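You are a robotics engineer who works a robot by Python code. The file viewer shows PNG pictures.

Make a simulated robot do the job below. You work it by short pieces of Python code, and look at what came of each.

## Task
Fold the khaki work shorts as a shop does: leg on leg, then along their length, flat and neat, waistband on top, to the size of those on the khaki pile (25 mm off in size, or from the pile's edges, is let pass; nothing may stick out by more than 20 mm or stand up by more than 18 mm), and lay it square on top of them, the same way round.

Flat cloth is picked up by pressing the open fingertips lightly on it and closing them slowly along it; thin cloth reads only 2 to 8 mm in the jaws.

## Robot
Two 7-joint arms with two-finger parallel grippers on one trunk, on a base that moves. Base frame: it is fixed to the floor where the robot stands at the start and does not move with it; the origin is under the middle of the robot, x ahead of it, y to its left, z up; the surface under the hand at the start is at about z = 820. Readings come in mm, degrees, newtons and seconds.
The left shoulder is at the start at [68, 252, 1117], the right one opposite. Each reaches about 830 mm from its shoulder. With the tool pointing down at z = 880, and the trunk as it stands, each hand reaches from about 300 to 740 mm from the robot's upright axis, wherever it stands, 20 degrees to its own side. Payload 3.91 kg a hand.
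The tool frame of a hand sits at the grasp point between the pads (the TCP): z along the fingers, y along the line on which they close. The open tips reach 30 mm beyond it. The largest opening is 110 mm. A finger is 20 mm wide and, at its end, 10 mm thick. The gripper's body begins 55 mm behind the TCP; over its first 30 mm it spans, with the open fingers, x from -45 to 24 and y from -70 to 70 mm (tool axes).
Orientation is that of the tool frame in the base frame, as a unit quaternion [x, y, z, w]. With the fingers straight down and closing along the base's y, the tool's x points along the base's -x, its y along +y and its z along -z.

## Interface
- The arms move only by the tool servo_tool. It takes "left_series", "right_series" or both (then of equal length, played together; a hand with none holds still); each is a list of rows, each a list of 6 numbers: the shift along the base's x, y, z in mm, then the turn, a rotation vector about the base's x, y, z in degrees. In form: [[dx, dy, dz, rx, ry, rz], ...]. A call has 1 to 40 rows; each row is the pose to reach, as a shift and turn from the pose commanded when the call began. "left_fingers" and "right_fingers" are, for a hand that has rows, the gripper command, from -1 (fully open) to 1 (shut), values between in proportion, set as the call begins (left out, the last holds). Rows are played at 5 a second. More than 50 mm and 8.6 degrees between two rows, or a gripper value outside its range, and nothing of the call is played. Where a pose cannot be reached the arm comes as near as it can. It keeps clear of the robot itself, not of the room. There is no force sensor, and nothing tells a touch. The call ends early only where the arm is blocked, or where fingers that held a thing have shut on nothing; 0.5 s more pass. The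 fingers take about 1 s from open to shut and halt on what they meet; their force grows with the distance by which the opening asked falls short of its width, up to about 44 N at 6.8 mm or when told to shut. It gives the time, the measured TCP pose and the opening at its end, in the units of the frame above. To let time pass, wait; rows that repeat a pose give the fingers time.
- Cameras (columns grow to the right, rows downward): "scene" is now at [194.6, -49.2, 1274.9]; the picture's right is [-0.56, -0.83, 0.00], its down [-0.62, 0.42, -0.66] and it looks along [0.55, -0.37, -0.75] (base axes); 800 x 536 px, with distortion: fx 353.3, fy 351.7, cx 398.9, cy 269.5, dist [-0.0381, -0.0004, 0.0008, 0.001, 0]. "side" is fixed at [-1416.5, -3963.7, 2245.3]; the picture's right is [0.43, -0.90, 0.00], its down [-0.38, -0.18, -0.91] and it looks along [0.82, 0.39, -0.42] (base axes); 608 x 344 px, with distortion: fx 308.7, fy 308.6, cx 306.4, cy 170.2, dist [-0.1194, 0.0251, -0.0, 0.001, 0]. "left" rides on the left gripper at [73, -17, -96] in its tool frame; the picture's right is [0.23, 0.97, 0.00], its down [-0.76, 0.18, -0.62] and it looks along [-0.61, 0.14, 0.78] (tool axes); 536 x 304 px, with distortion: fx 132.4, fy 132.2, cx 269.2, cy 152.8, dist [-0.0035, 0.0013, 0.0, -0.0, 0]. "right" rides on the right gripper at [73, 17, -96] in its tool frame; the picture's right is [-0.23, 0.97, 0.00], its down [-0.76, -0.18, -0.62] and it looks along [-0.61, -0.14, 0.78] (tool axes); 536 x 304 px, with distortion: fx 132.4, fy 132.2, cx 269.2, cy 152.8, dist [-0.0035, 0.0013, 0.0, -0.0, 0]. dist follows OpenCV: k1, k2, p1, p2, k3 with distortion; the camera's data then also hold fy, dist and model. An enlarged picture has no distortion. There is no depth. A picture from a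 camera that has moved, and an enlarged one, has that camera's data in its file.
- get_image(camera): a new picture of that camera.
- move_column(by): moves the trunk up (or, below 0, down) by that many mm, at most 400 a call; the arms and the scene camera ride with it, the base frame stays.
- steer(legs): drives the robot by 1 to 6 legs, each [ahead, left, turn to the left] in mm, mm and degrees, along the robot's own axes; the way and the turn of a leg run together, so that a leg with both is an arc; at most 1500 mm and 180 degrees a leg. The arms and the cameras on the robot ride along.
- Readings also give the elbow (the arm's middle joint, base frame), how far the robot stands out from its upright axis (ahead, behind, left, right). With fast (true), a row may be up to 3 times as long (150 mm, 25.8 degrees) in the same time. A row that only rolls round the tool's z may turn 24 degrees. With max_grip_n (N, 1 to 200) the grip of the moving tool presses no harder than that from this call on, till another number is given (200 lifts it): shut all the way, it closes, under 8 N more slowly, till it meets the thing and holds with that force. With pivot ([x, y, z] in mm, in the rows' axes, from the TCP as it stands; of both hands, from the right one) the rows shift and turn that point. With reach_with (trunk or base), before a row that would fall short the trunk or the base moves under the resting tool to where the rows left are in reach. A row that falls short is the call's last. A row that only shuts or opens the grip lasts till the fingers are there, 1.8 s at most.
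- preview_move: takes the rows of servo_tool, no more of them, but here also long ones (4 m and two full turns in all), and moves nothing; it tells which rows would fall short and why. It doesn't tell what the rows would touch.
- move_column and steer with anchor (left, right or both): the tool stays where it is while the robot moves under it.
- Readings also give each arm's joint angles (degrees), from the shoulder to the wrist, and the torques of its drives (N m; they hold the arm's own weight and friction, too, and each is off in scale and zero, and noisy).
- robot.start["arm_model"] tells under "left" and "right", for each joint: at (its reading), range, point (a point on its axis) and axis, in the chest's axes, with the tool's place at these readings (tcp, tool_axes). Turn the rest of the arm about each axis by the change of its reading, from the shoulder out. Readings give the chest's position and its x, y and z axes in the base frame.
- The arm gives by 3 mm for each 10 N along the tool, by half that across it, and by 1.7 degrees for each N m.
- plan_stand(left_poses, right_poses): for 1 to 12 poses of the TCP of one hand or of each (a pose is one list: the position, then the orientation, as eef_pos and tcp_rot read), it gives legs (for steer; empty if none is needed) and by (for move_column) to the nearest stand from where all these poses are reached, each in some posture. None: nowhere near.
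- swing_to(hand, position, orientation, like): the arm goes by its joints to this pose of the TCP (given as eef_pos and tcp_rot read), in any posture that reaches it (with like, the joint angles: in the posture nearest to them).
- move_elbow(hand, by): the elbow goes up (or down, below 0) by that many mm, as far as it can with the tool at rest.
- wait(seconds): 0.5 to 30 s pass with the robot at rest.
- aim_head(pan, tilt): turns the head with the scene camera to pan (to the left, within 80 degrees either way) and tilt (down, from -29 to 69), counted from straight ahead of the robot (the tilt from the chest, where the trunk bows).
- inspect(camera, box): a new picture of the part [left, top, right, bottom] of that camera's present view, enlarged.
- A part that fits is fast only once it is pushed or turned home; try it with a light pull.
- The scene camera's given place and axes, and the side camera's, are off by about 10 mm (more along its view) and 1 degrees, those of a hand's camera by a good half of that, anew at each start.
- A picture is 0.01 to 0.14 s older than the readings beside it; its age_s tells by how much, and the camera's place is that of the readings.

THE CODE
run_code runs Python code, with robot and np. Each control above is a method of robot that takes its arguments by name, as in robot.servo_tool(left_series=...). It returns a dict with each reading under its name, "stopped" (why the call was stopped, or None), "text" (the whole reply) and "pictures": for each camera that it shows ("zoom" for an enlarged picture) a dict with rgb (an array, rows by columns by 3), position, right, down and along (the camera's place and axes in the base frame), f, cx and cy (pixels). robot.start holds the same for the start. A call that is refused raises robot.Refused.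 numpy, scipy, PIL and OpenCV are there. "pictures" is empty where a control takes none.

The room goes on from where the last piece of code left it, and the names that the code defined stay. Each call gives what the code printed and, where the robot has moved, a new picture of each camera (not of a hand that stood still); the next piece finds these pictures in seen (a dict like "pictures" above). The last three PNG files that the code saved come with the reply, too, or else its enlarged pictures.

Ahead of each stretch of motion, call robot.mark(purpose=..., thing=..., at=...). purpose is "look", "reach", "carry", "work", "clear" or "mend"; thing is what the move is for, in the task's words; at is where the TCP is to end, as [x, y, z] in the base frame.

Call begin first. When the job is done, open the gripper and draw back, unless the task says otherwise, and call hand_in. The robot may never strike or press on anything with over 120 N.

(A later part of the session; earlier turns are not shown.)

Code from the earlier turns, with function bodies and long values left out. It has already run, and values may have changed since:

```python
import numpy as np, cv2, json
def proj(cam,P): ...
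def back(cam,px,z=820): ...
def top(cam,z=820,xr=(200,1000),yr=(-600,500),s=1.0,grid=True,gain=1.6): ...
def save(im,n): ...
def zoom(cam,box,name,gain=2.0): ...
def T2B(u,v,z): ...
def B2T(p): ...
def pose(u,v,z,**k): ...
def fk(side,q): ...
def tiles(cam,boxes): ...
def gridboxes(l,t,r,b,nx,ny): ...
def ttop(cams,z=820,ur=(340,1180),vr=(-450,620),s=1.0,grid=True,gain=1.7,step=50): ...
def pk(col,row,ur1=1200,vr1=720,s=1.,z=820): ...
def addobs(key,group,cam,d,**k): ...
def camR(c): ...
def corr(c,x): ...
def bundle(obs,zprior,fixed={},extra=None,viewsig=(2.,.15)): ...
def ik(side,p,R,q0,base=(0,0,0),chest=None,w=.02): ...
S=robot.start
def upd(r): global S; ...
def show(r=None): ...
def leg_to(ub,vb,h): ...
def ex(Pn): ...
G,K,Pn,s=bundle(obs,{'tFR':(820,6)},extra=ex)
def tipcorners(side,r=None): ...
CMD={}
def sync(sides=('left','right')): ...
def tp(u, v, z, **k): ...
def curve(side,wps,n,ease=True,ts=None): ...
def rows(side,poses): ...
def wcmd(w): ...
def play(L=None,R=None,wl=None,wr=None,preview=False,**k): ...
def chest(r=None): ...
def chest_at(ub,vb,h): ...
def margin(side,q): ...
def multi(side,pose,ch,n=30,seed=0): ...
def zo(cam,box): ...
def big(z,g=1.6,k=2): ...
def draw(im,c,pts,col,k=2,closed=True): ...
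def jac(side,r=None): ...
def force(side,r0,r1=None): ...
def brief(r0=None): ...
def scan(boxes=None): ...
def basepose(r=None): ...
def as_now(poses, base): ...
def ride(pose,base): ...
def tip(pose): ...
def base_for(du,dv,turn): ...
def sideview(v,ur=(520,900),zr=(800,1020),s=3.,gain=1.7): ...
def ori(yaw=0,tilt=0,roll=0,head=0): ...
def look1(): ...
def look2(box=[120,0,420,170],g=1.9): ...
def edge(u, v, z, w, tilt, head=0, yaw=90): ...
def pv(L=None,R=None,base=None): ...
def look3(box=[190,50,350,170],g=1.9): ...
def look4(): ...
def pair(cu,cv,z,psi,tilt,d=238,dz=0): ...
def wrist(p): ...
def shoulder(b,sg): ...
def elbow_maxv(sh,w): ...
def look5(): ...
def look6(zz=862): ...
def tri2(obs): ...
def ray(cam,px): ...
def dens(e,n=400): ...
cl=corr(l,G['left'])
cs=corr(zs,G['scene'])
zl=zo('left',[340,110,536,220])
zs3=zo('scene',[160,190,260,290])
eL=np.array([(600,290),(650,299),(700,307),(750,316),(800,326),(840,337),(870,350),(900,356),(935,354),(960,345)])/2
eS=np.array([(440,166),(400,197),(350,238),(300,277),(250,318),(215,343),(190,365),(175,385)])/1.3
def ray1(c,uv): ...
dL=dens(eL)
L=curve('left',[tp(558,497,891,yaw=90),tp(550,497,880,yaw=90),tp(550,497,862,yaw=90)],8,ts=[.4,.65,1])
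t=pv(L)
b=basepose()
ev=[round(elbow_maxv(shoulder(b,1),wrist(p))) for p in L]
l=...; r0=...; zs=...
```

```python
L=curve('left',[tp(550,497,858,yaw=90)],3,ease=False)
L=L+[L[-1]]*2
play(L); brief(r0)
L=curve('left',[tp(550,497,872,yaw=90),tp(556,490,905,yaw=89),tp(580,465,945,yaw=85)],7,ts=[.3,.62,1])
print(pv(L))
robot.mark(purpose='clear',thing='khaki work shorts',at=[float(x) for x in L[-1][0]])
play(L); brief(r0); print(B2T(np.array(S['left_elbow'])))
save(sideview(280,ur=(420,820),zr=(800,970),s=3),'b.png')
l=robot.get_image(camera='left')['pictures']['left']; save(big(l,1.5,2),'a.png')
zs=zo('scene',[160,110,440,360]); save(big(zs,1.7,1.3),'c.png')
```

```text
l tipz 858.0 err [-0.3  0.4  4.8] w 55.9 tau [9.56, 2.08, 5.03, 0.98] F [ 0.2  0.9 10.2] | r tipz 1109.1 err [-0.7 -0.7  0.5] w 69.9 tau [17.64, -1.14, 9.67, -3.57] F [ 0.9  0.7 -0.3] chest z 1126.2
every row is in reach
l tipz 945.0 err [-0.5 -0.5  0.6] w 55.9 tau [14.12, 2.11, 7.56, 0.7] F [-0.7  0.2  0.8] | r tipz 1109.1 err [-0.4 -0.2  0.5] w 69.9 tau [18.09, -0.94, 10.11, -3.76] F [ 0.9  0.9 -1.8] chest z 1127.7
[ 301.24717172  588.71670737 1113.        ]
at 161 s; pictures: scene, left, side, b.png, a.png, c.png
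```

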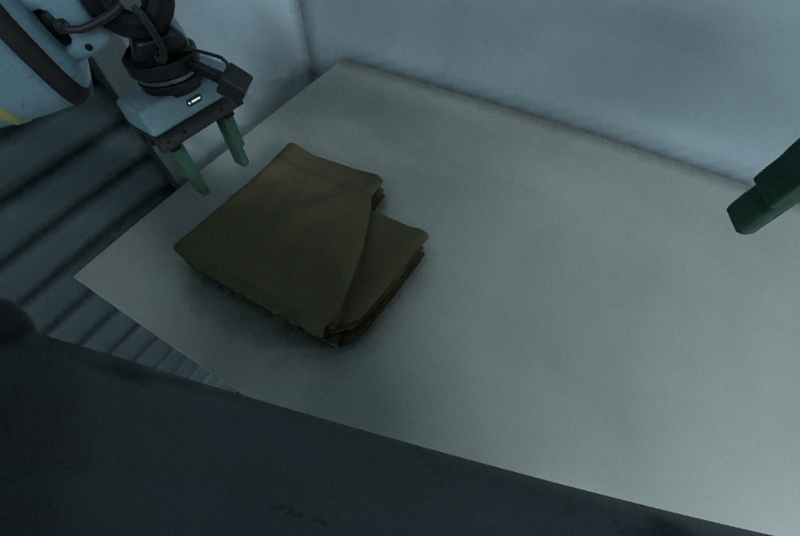

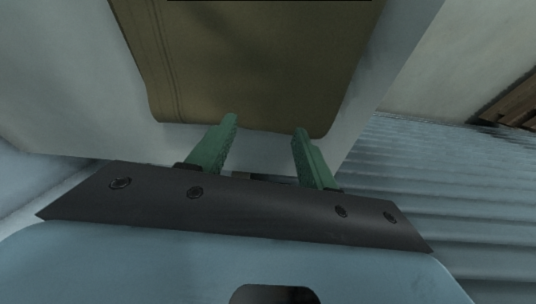

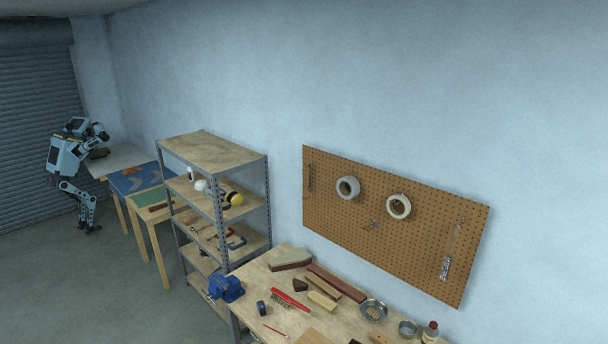

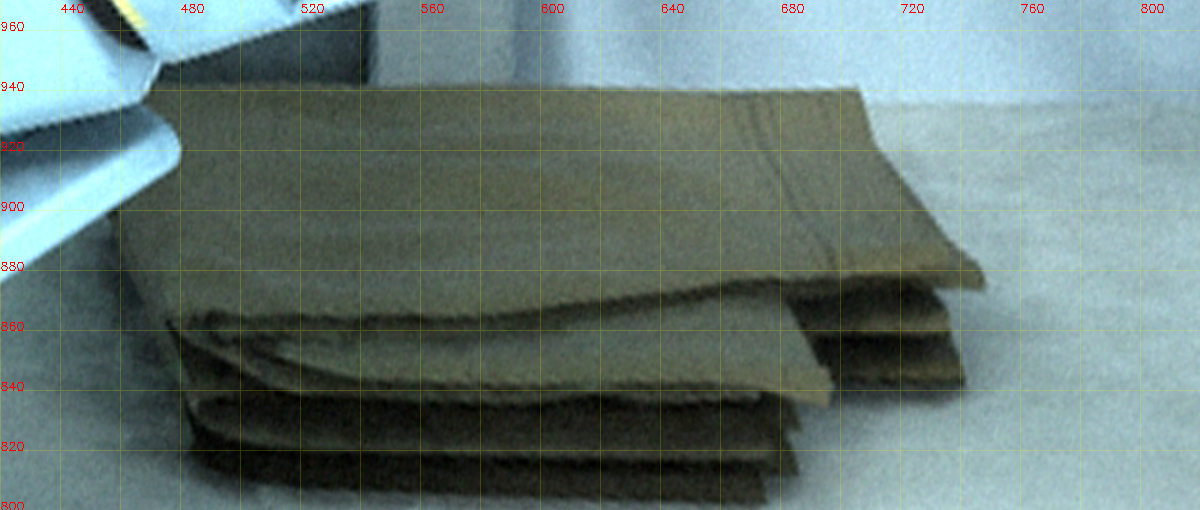

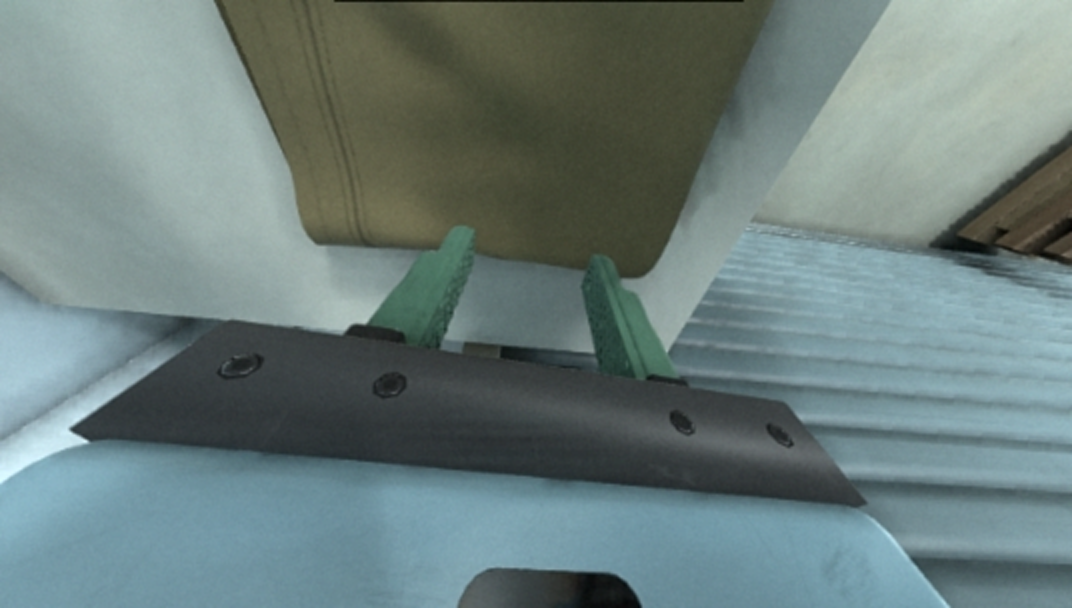

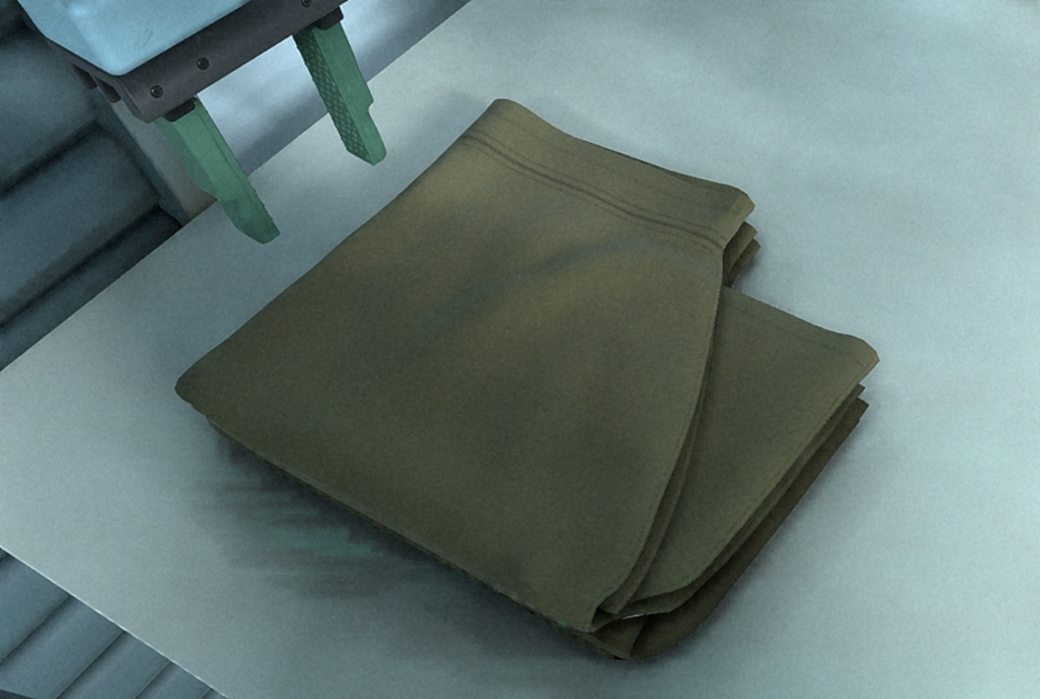

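```python
H=scan(gridboxes(160,120,440,360,3,3))
save(ttop(H,z=860,ur=(430,800),vr=(150,560),s=2.4,gain=1.9,step=25),'a.png')
z1=zo('scene',[300,270,400,355]); save(big(z1,2.6,1.3),'b.png')
save(sideview(200,ur=(440,790),zr=(810,900),s=3.6),'c.png')
```

```text
at 161 s; pictures: a.png, b.png, c.png
```

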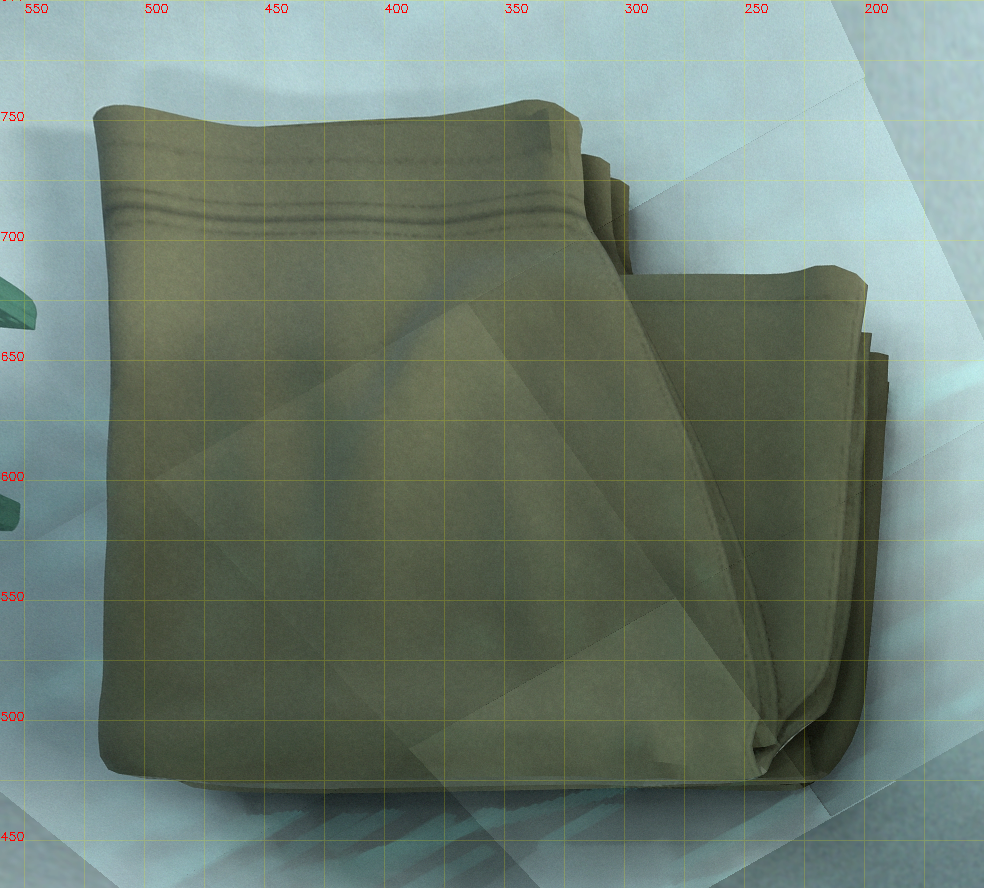

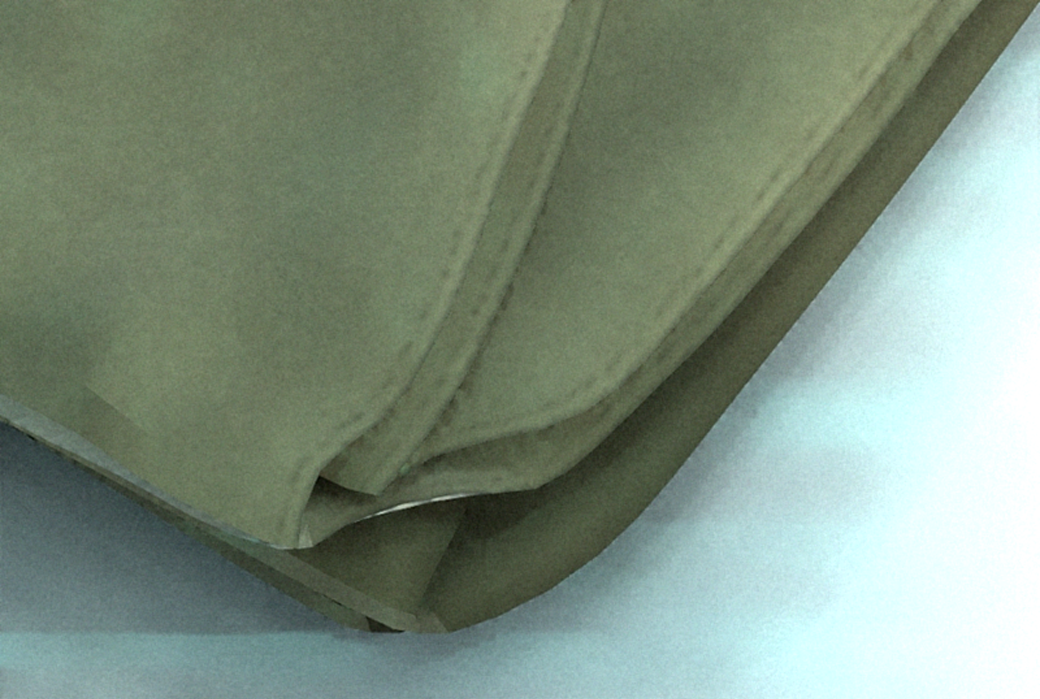

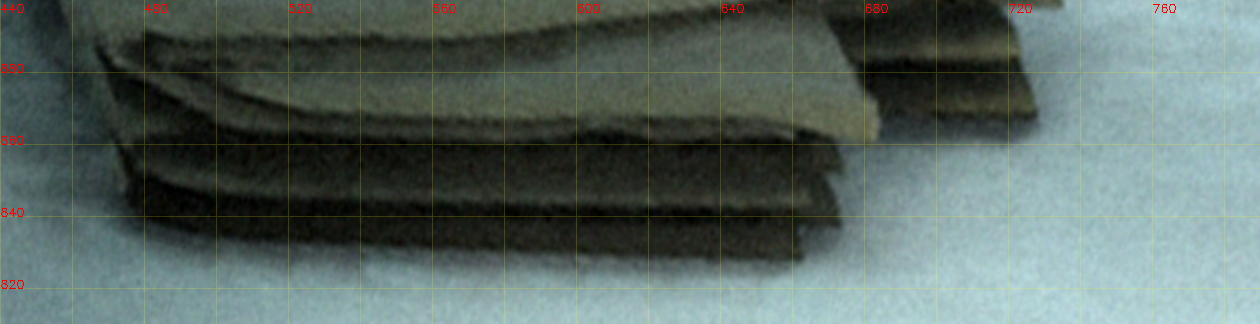

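```python
c0=corr(robot.start['pictures']['side'],G['side'])
a=proj(c0,[T2B(u,245,z) for u in (460,560) for z in (840,900)]); box=[int(a[:,0].min()-1),int(a[:,1].min()-1),int(a[:,0].max()+2),int(a[:,1].max()+2)]
save(sideview(245,ur=(455,600),zr=(835,905),s=8,gain=2.2),'a.png')
zr_=zo('right',[350,5,536,160]); czr=corr(zr_,G['right']); save(big(zr_,2.4,2),'b.png')
c1=corr(z1,G['scene'])
for zz in (865,870,875,880): print(zz,[tuple(int(x) for x in B2T(p)[:2].round()) for p in back(c1,np.array([(345,430),(305,480),(290,545),(400,395),(450,295),(520,90)])/1.3,zz)])
```

```text
865 [(495, 245), (486, 246), (476, 242), (504, 241), (522, 245), (559, 256)]
870 [(494, 243), (484, 244), (475, 239), (503, 239), (520, 242), (557, 254)]
875 [(492, 241), (483, 242), (474, 237), (501, 237), (519, 240), (554, 252)]
880 [(491, 239), (482, 240), (472, 235), (500, 235), (517, 238), (552, 249)]
at 161 s; pictures: a.png, b.png
```

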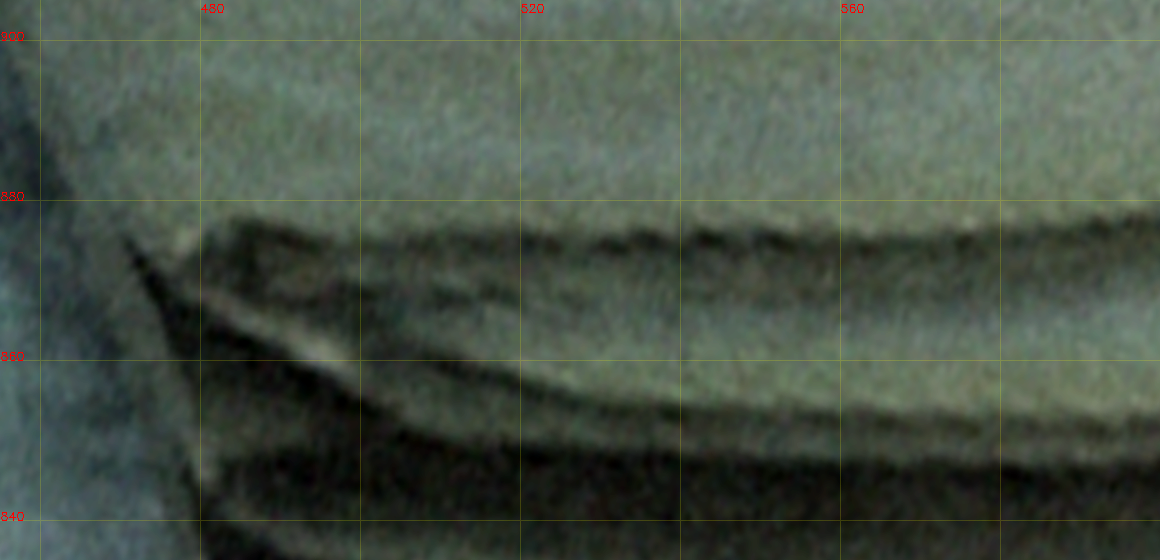

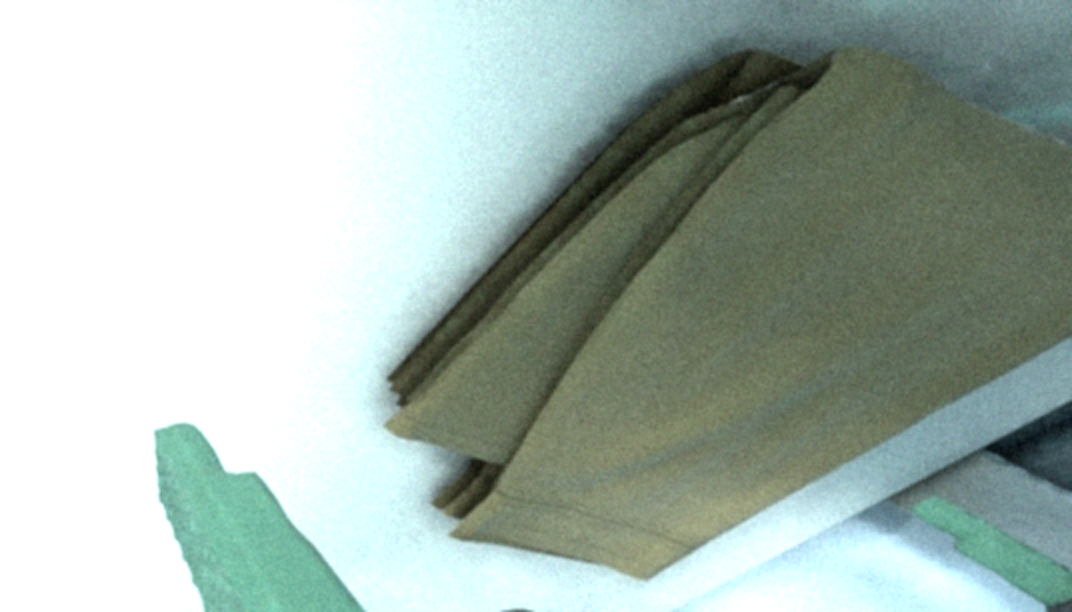

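```python
for yw in (85,70,55):
    L=curve('left',[tp(535,330,925,yaw=(85+yw)/2),tp(508,258,900,yaw=yw),tp(507,254,884,yaw=yw),tp(507,254,859,yaw=yw)],14,ts=[.36,.64,.78,1])
    print(yw,pv(L)); b=basepose(); print([round(elbow_maxv(shoulder(b,1),wrist(p))) for p in L])
```

```text
85 every row is in reach
[588, 587, 584, 580, 575, 567, 557, 547, 543, 542, 542, 542, 541, 541]
70 every row is in reach
[588, 587, 584, 580, 575, 567, 557, 547, 543, 542, 542, 542, 541, 541]
55 every row is in reach
[588, 587, 584, 580, 575, 567, 557, 547, 543, 542, 542, 542, 541, 541]
at 161 s; pictures: scene, side
```

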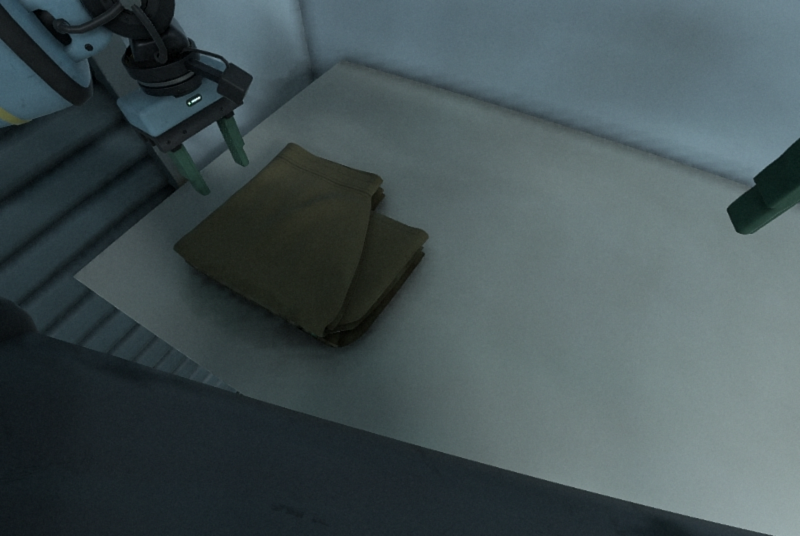

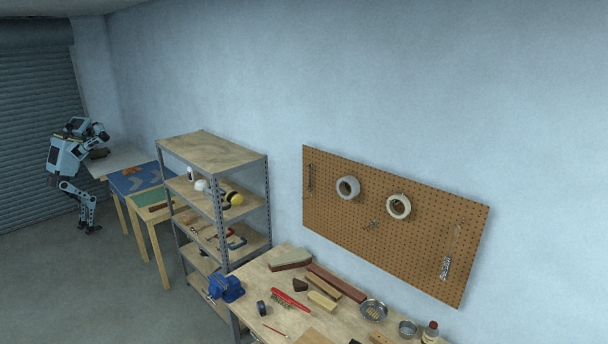

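```python
yw=85
L=curve('left',[tp(535,330,925,yaw=yw),tp(508,258,902,yaw=yw),tp(506,254,886,yaw=yw),tp(506,254,860,yaw=yw)],14,ts=[.36,.64,.78,1])
L=L+[L[-1]]*2
robot.mark(purpose='work',thing='press the near corner of the khaki work shorts flat',at=[float(x) for x in L[-1][0]])
play(L,wl=24); brief(); print(B2T(np.array(S['left_elbow'])))
save(sideview(245,ur=(420,820),zr=(800,970),s=3),'b.png')
l=robot.get_image(camera='left')['pictures']['left']; save(big(l,1.5,2),'a.png')
zs=zo('scene',[160,110,440,360]); save(big(zs,1.7,1.3),'c.png')
```

```text
l tipz 860.0 err [-0.5 -0.8  2.7] w 24.0 tau [12.37, 2.32, 4.56, 1.24] | r tipz 1109.1 err [-0.6 -0.4  0.5] w 69.9 tau [17.2, -0.93, 10.17, -3.63] chest z 1126.3
[ 391.18124448  539.66456616 1070.1       ]
at 164 s; pictures: scene, left, side, b.png, a.png, c.png
```

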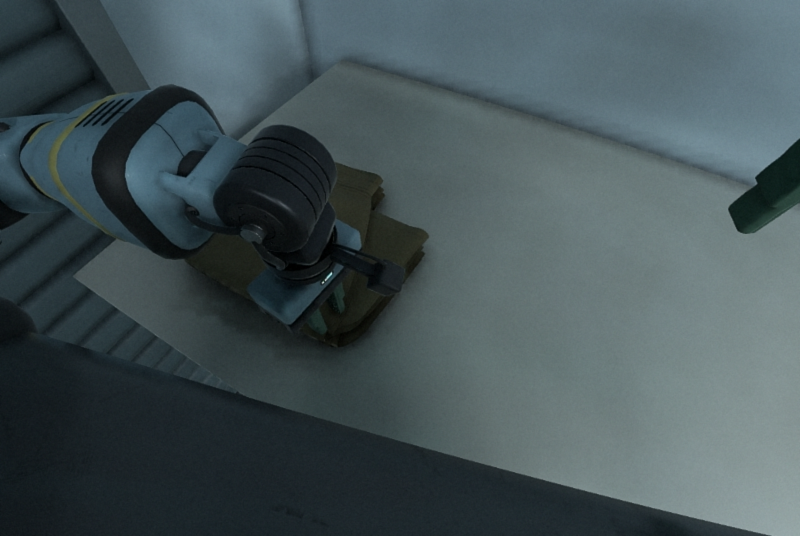

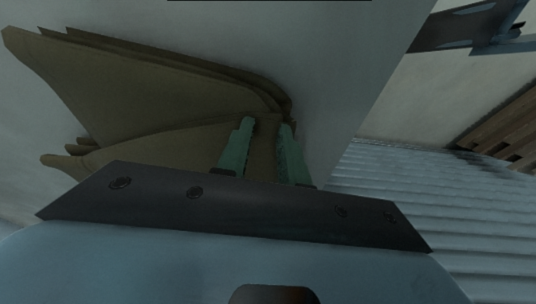

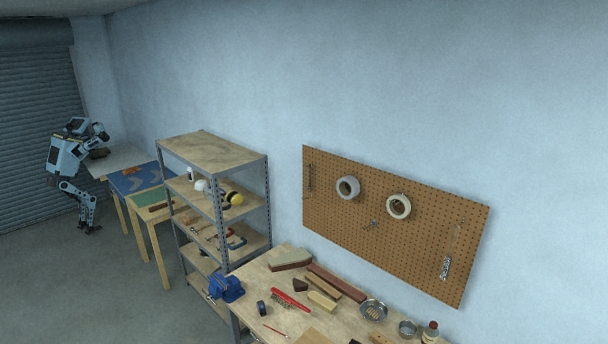

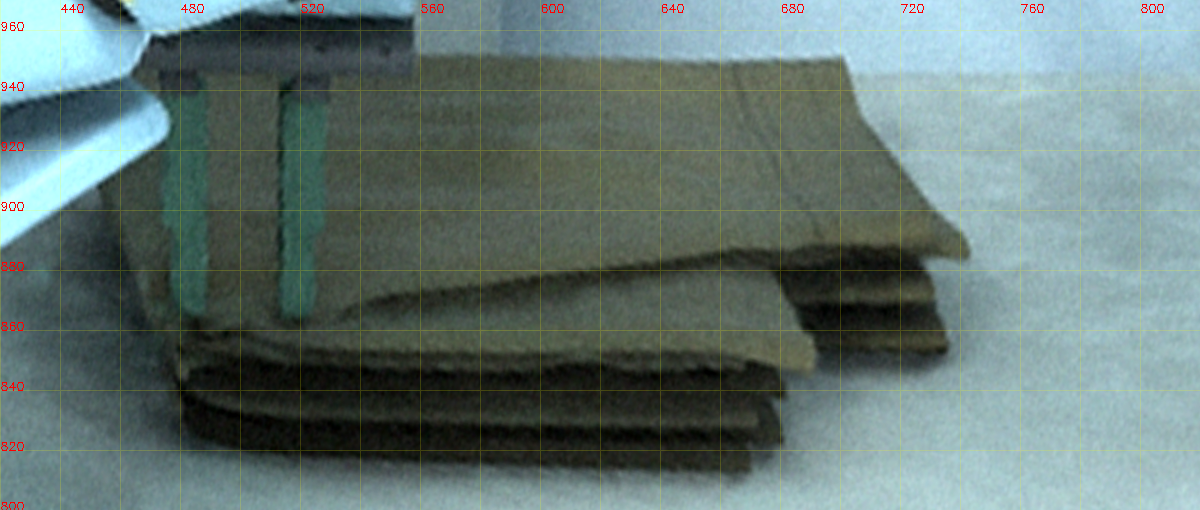

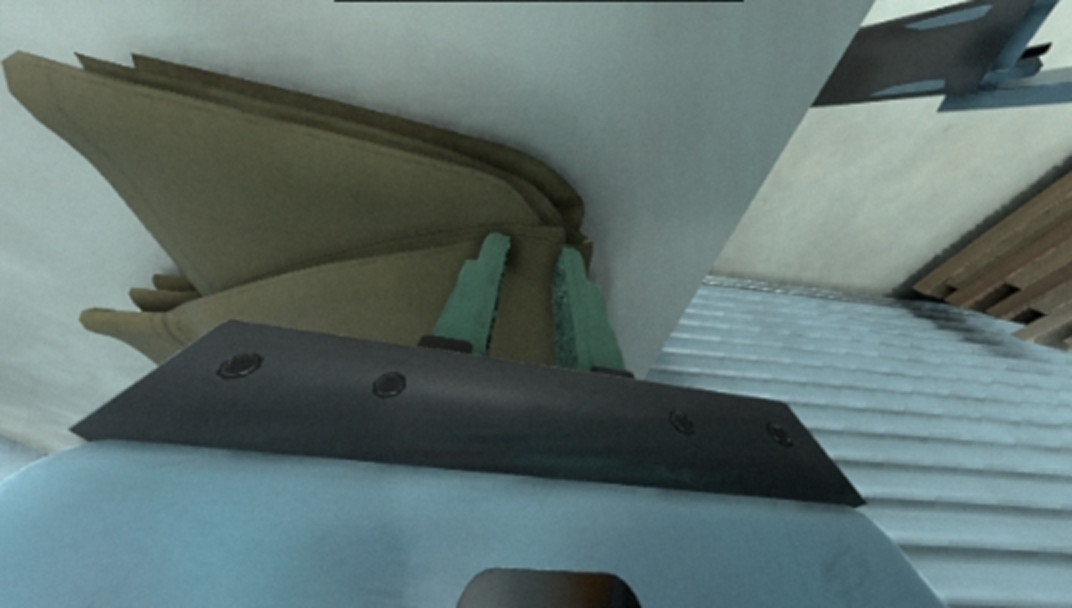

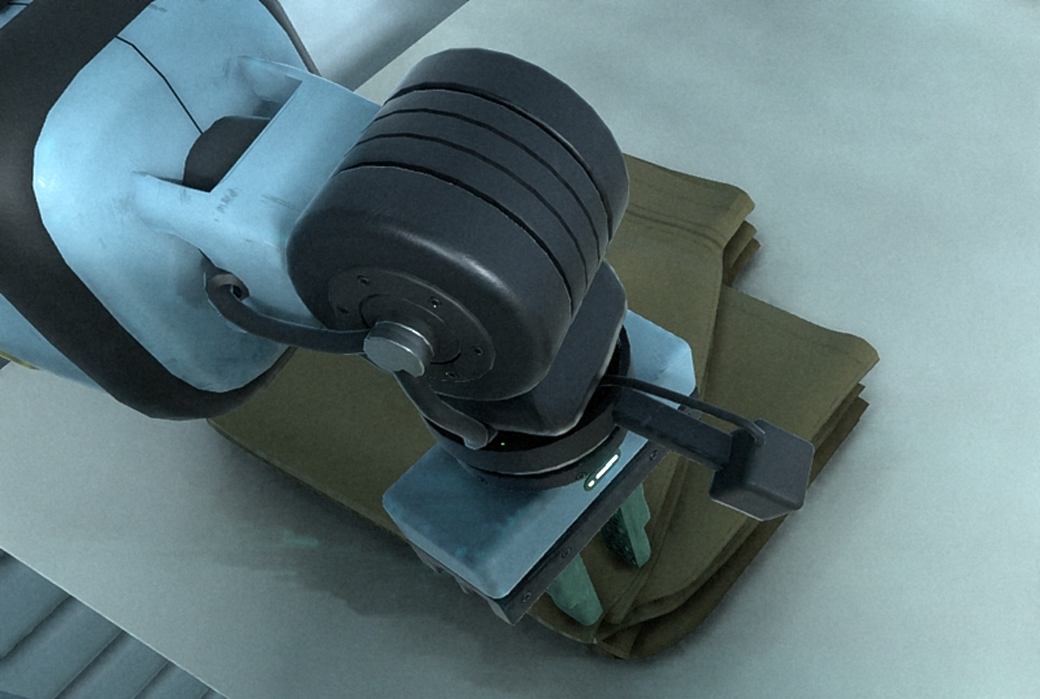

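```python
L1=curve('left',[tp(506,254,895,yaw=85)],4)
fin=tp(620,440,1040,yaw=72,tilt=8)
robot.mark(purpose='clear',thing='khaki work shorts',at=[float(x) for x in fin[0]])
old=CMD['left']; CMD['left']=L1[-1]; L2=curve('left',[tp(530,290,960,yaw=82,tilt=2),fin],10); CMD['left']=old
t=pv(L1+L2); b=basepose(); ev=[round(elbow_maxv(shoulder(b,1),wrist(p))) for p in L2]; print(t,ev)
if 'every row is in reach' in t and max(ev)<=605:
    play(L1); play(L2,wl=80); show(); print(B2T(np.array(S['left_elbow'])))
    save(sideview(245,ur=(420,820),zr=(800,970),s=3),'b.png')
    zs=zo('scene',[160,110,440,360]); save(big(zs,1.7,1.3),'c.png')
    H=scan(gridboxes(160,120,440,360,3,3))
    save(ttop(H,z=860,ur=(430,800),vr=(150,560),s=2.4,gain=1.9,step=25),'a.png')
```

```text
every row is in reach [546, 550, 555, 561, 566, 569, 572, 574, 575, 575]
t 167.7 stopped None base [200.2   9.5] 15.2 chest [ 247.8   22.9 1127.8] bow 28.4
left tcp [ 616.   440.4 1070.2] tip [ 620.2  440.4 1040.5] zax [ 0.14 -0.   -0.99] yax [-0.94  0.31 -0.13] w 80.2 q [122.  55. -70. 102. -87. 105. -76.] tau [16.57, 0.54, 7.27, -0.46, 0.03, 0.16, -0.02]
right tcp [ 626.1  -68.7 1139.2] tip [ 631.2  -69.4 1109.6] zax [ 0.17 -0.02 -0.99] yax [-0.45  0.89 -0.1 ] w 69.9 q [ 147.   44.  -82.  121.  113. -104.   67.] tau [17.71, -0.95, 10.13, -3.97, -0.15, -0.02, 0.01]
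[ 336.72842832  574.70598184 1141.8       ]
at 168 s; pictures: scene, left, side, b.png, c.png, a.png
```

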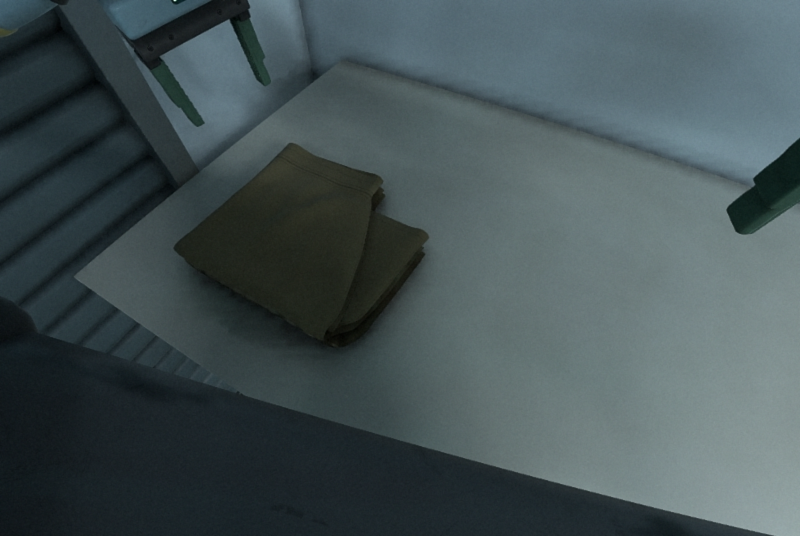

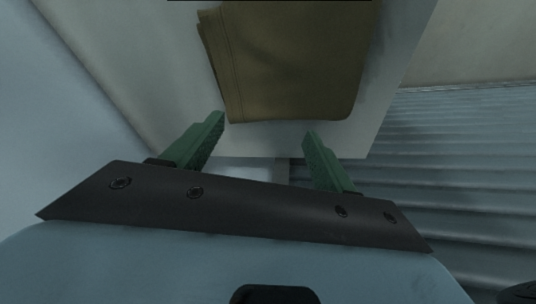

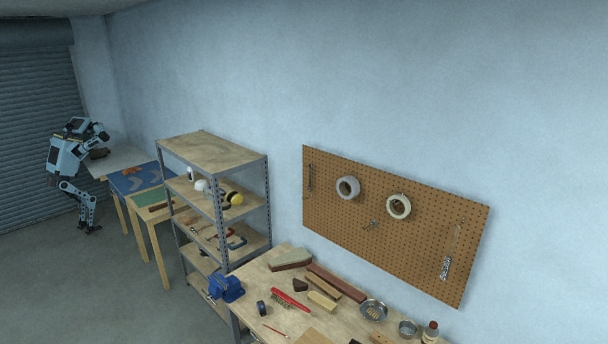

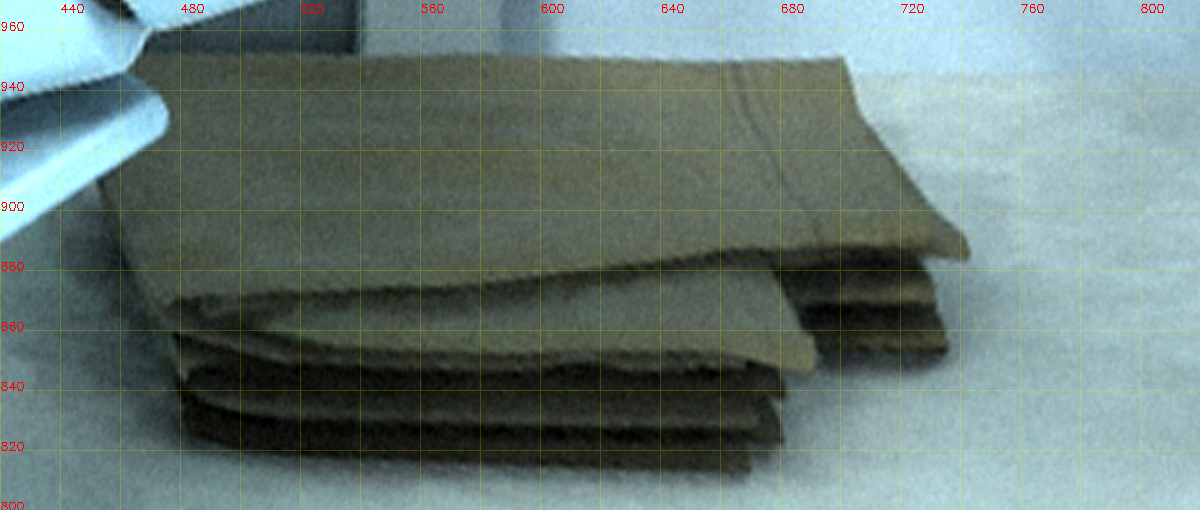

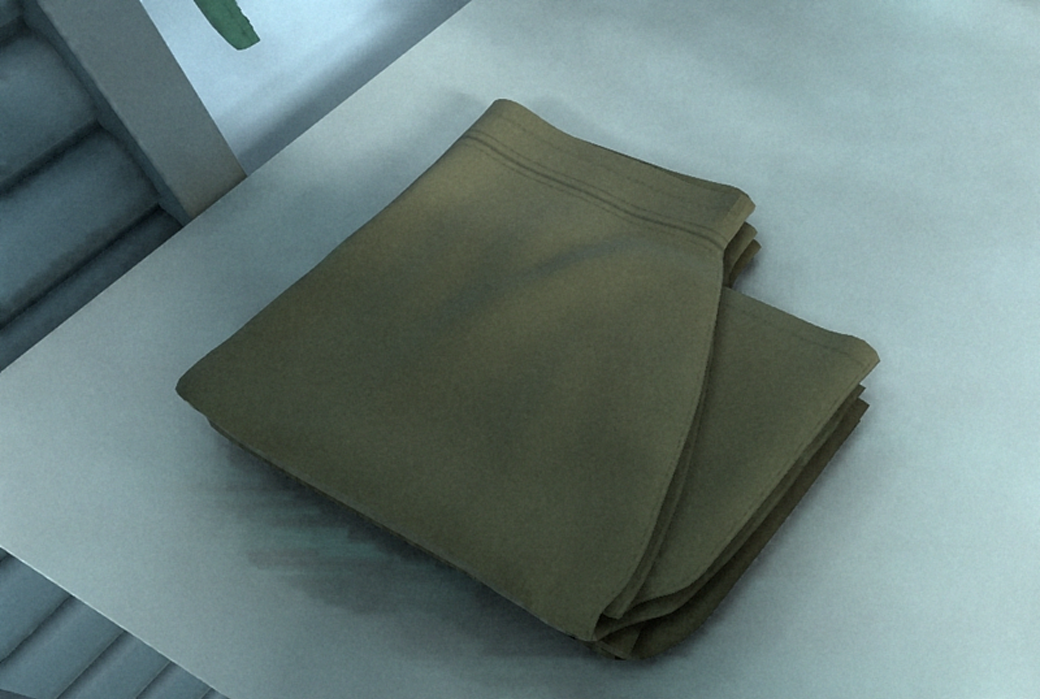

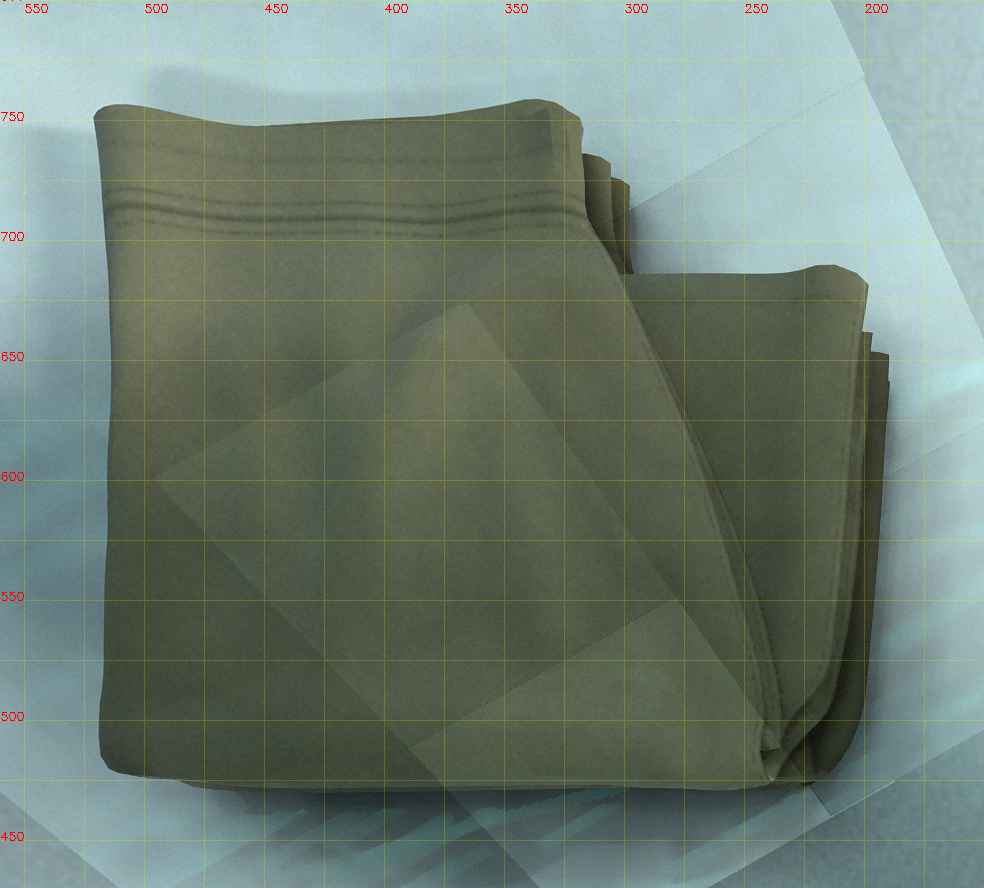

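Request:
hand_in()

```text
Handed in.
```

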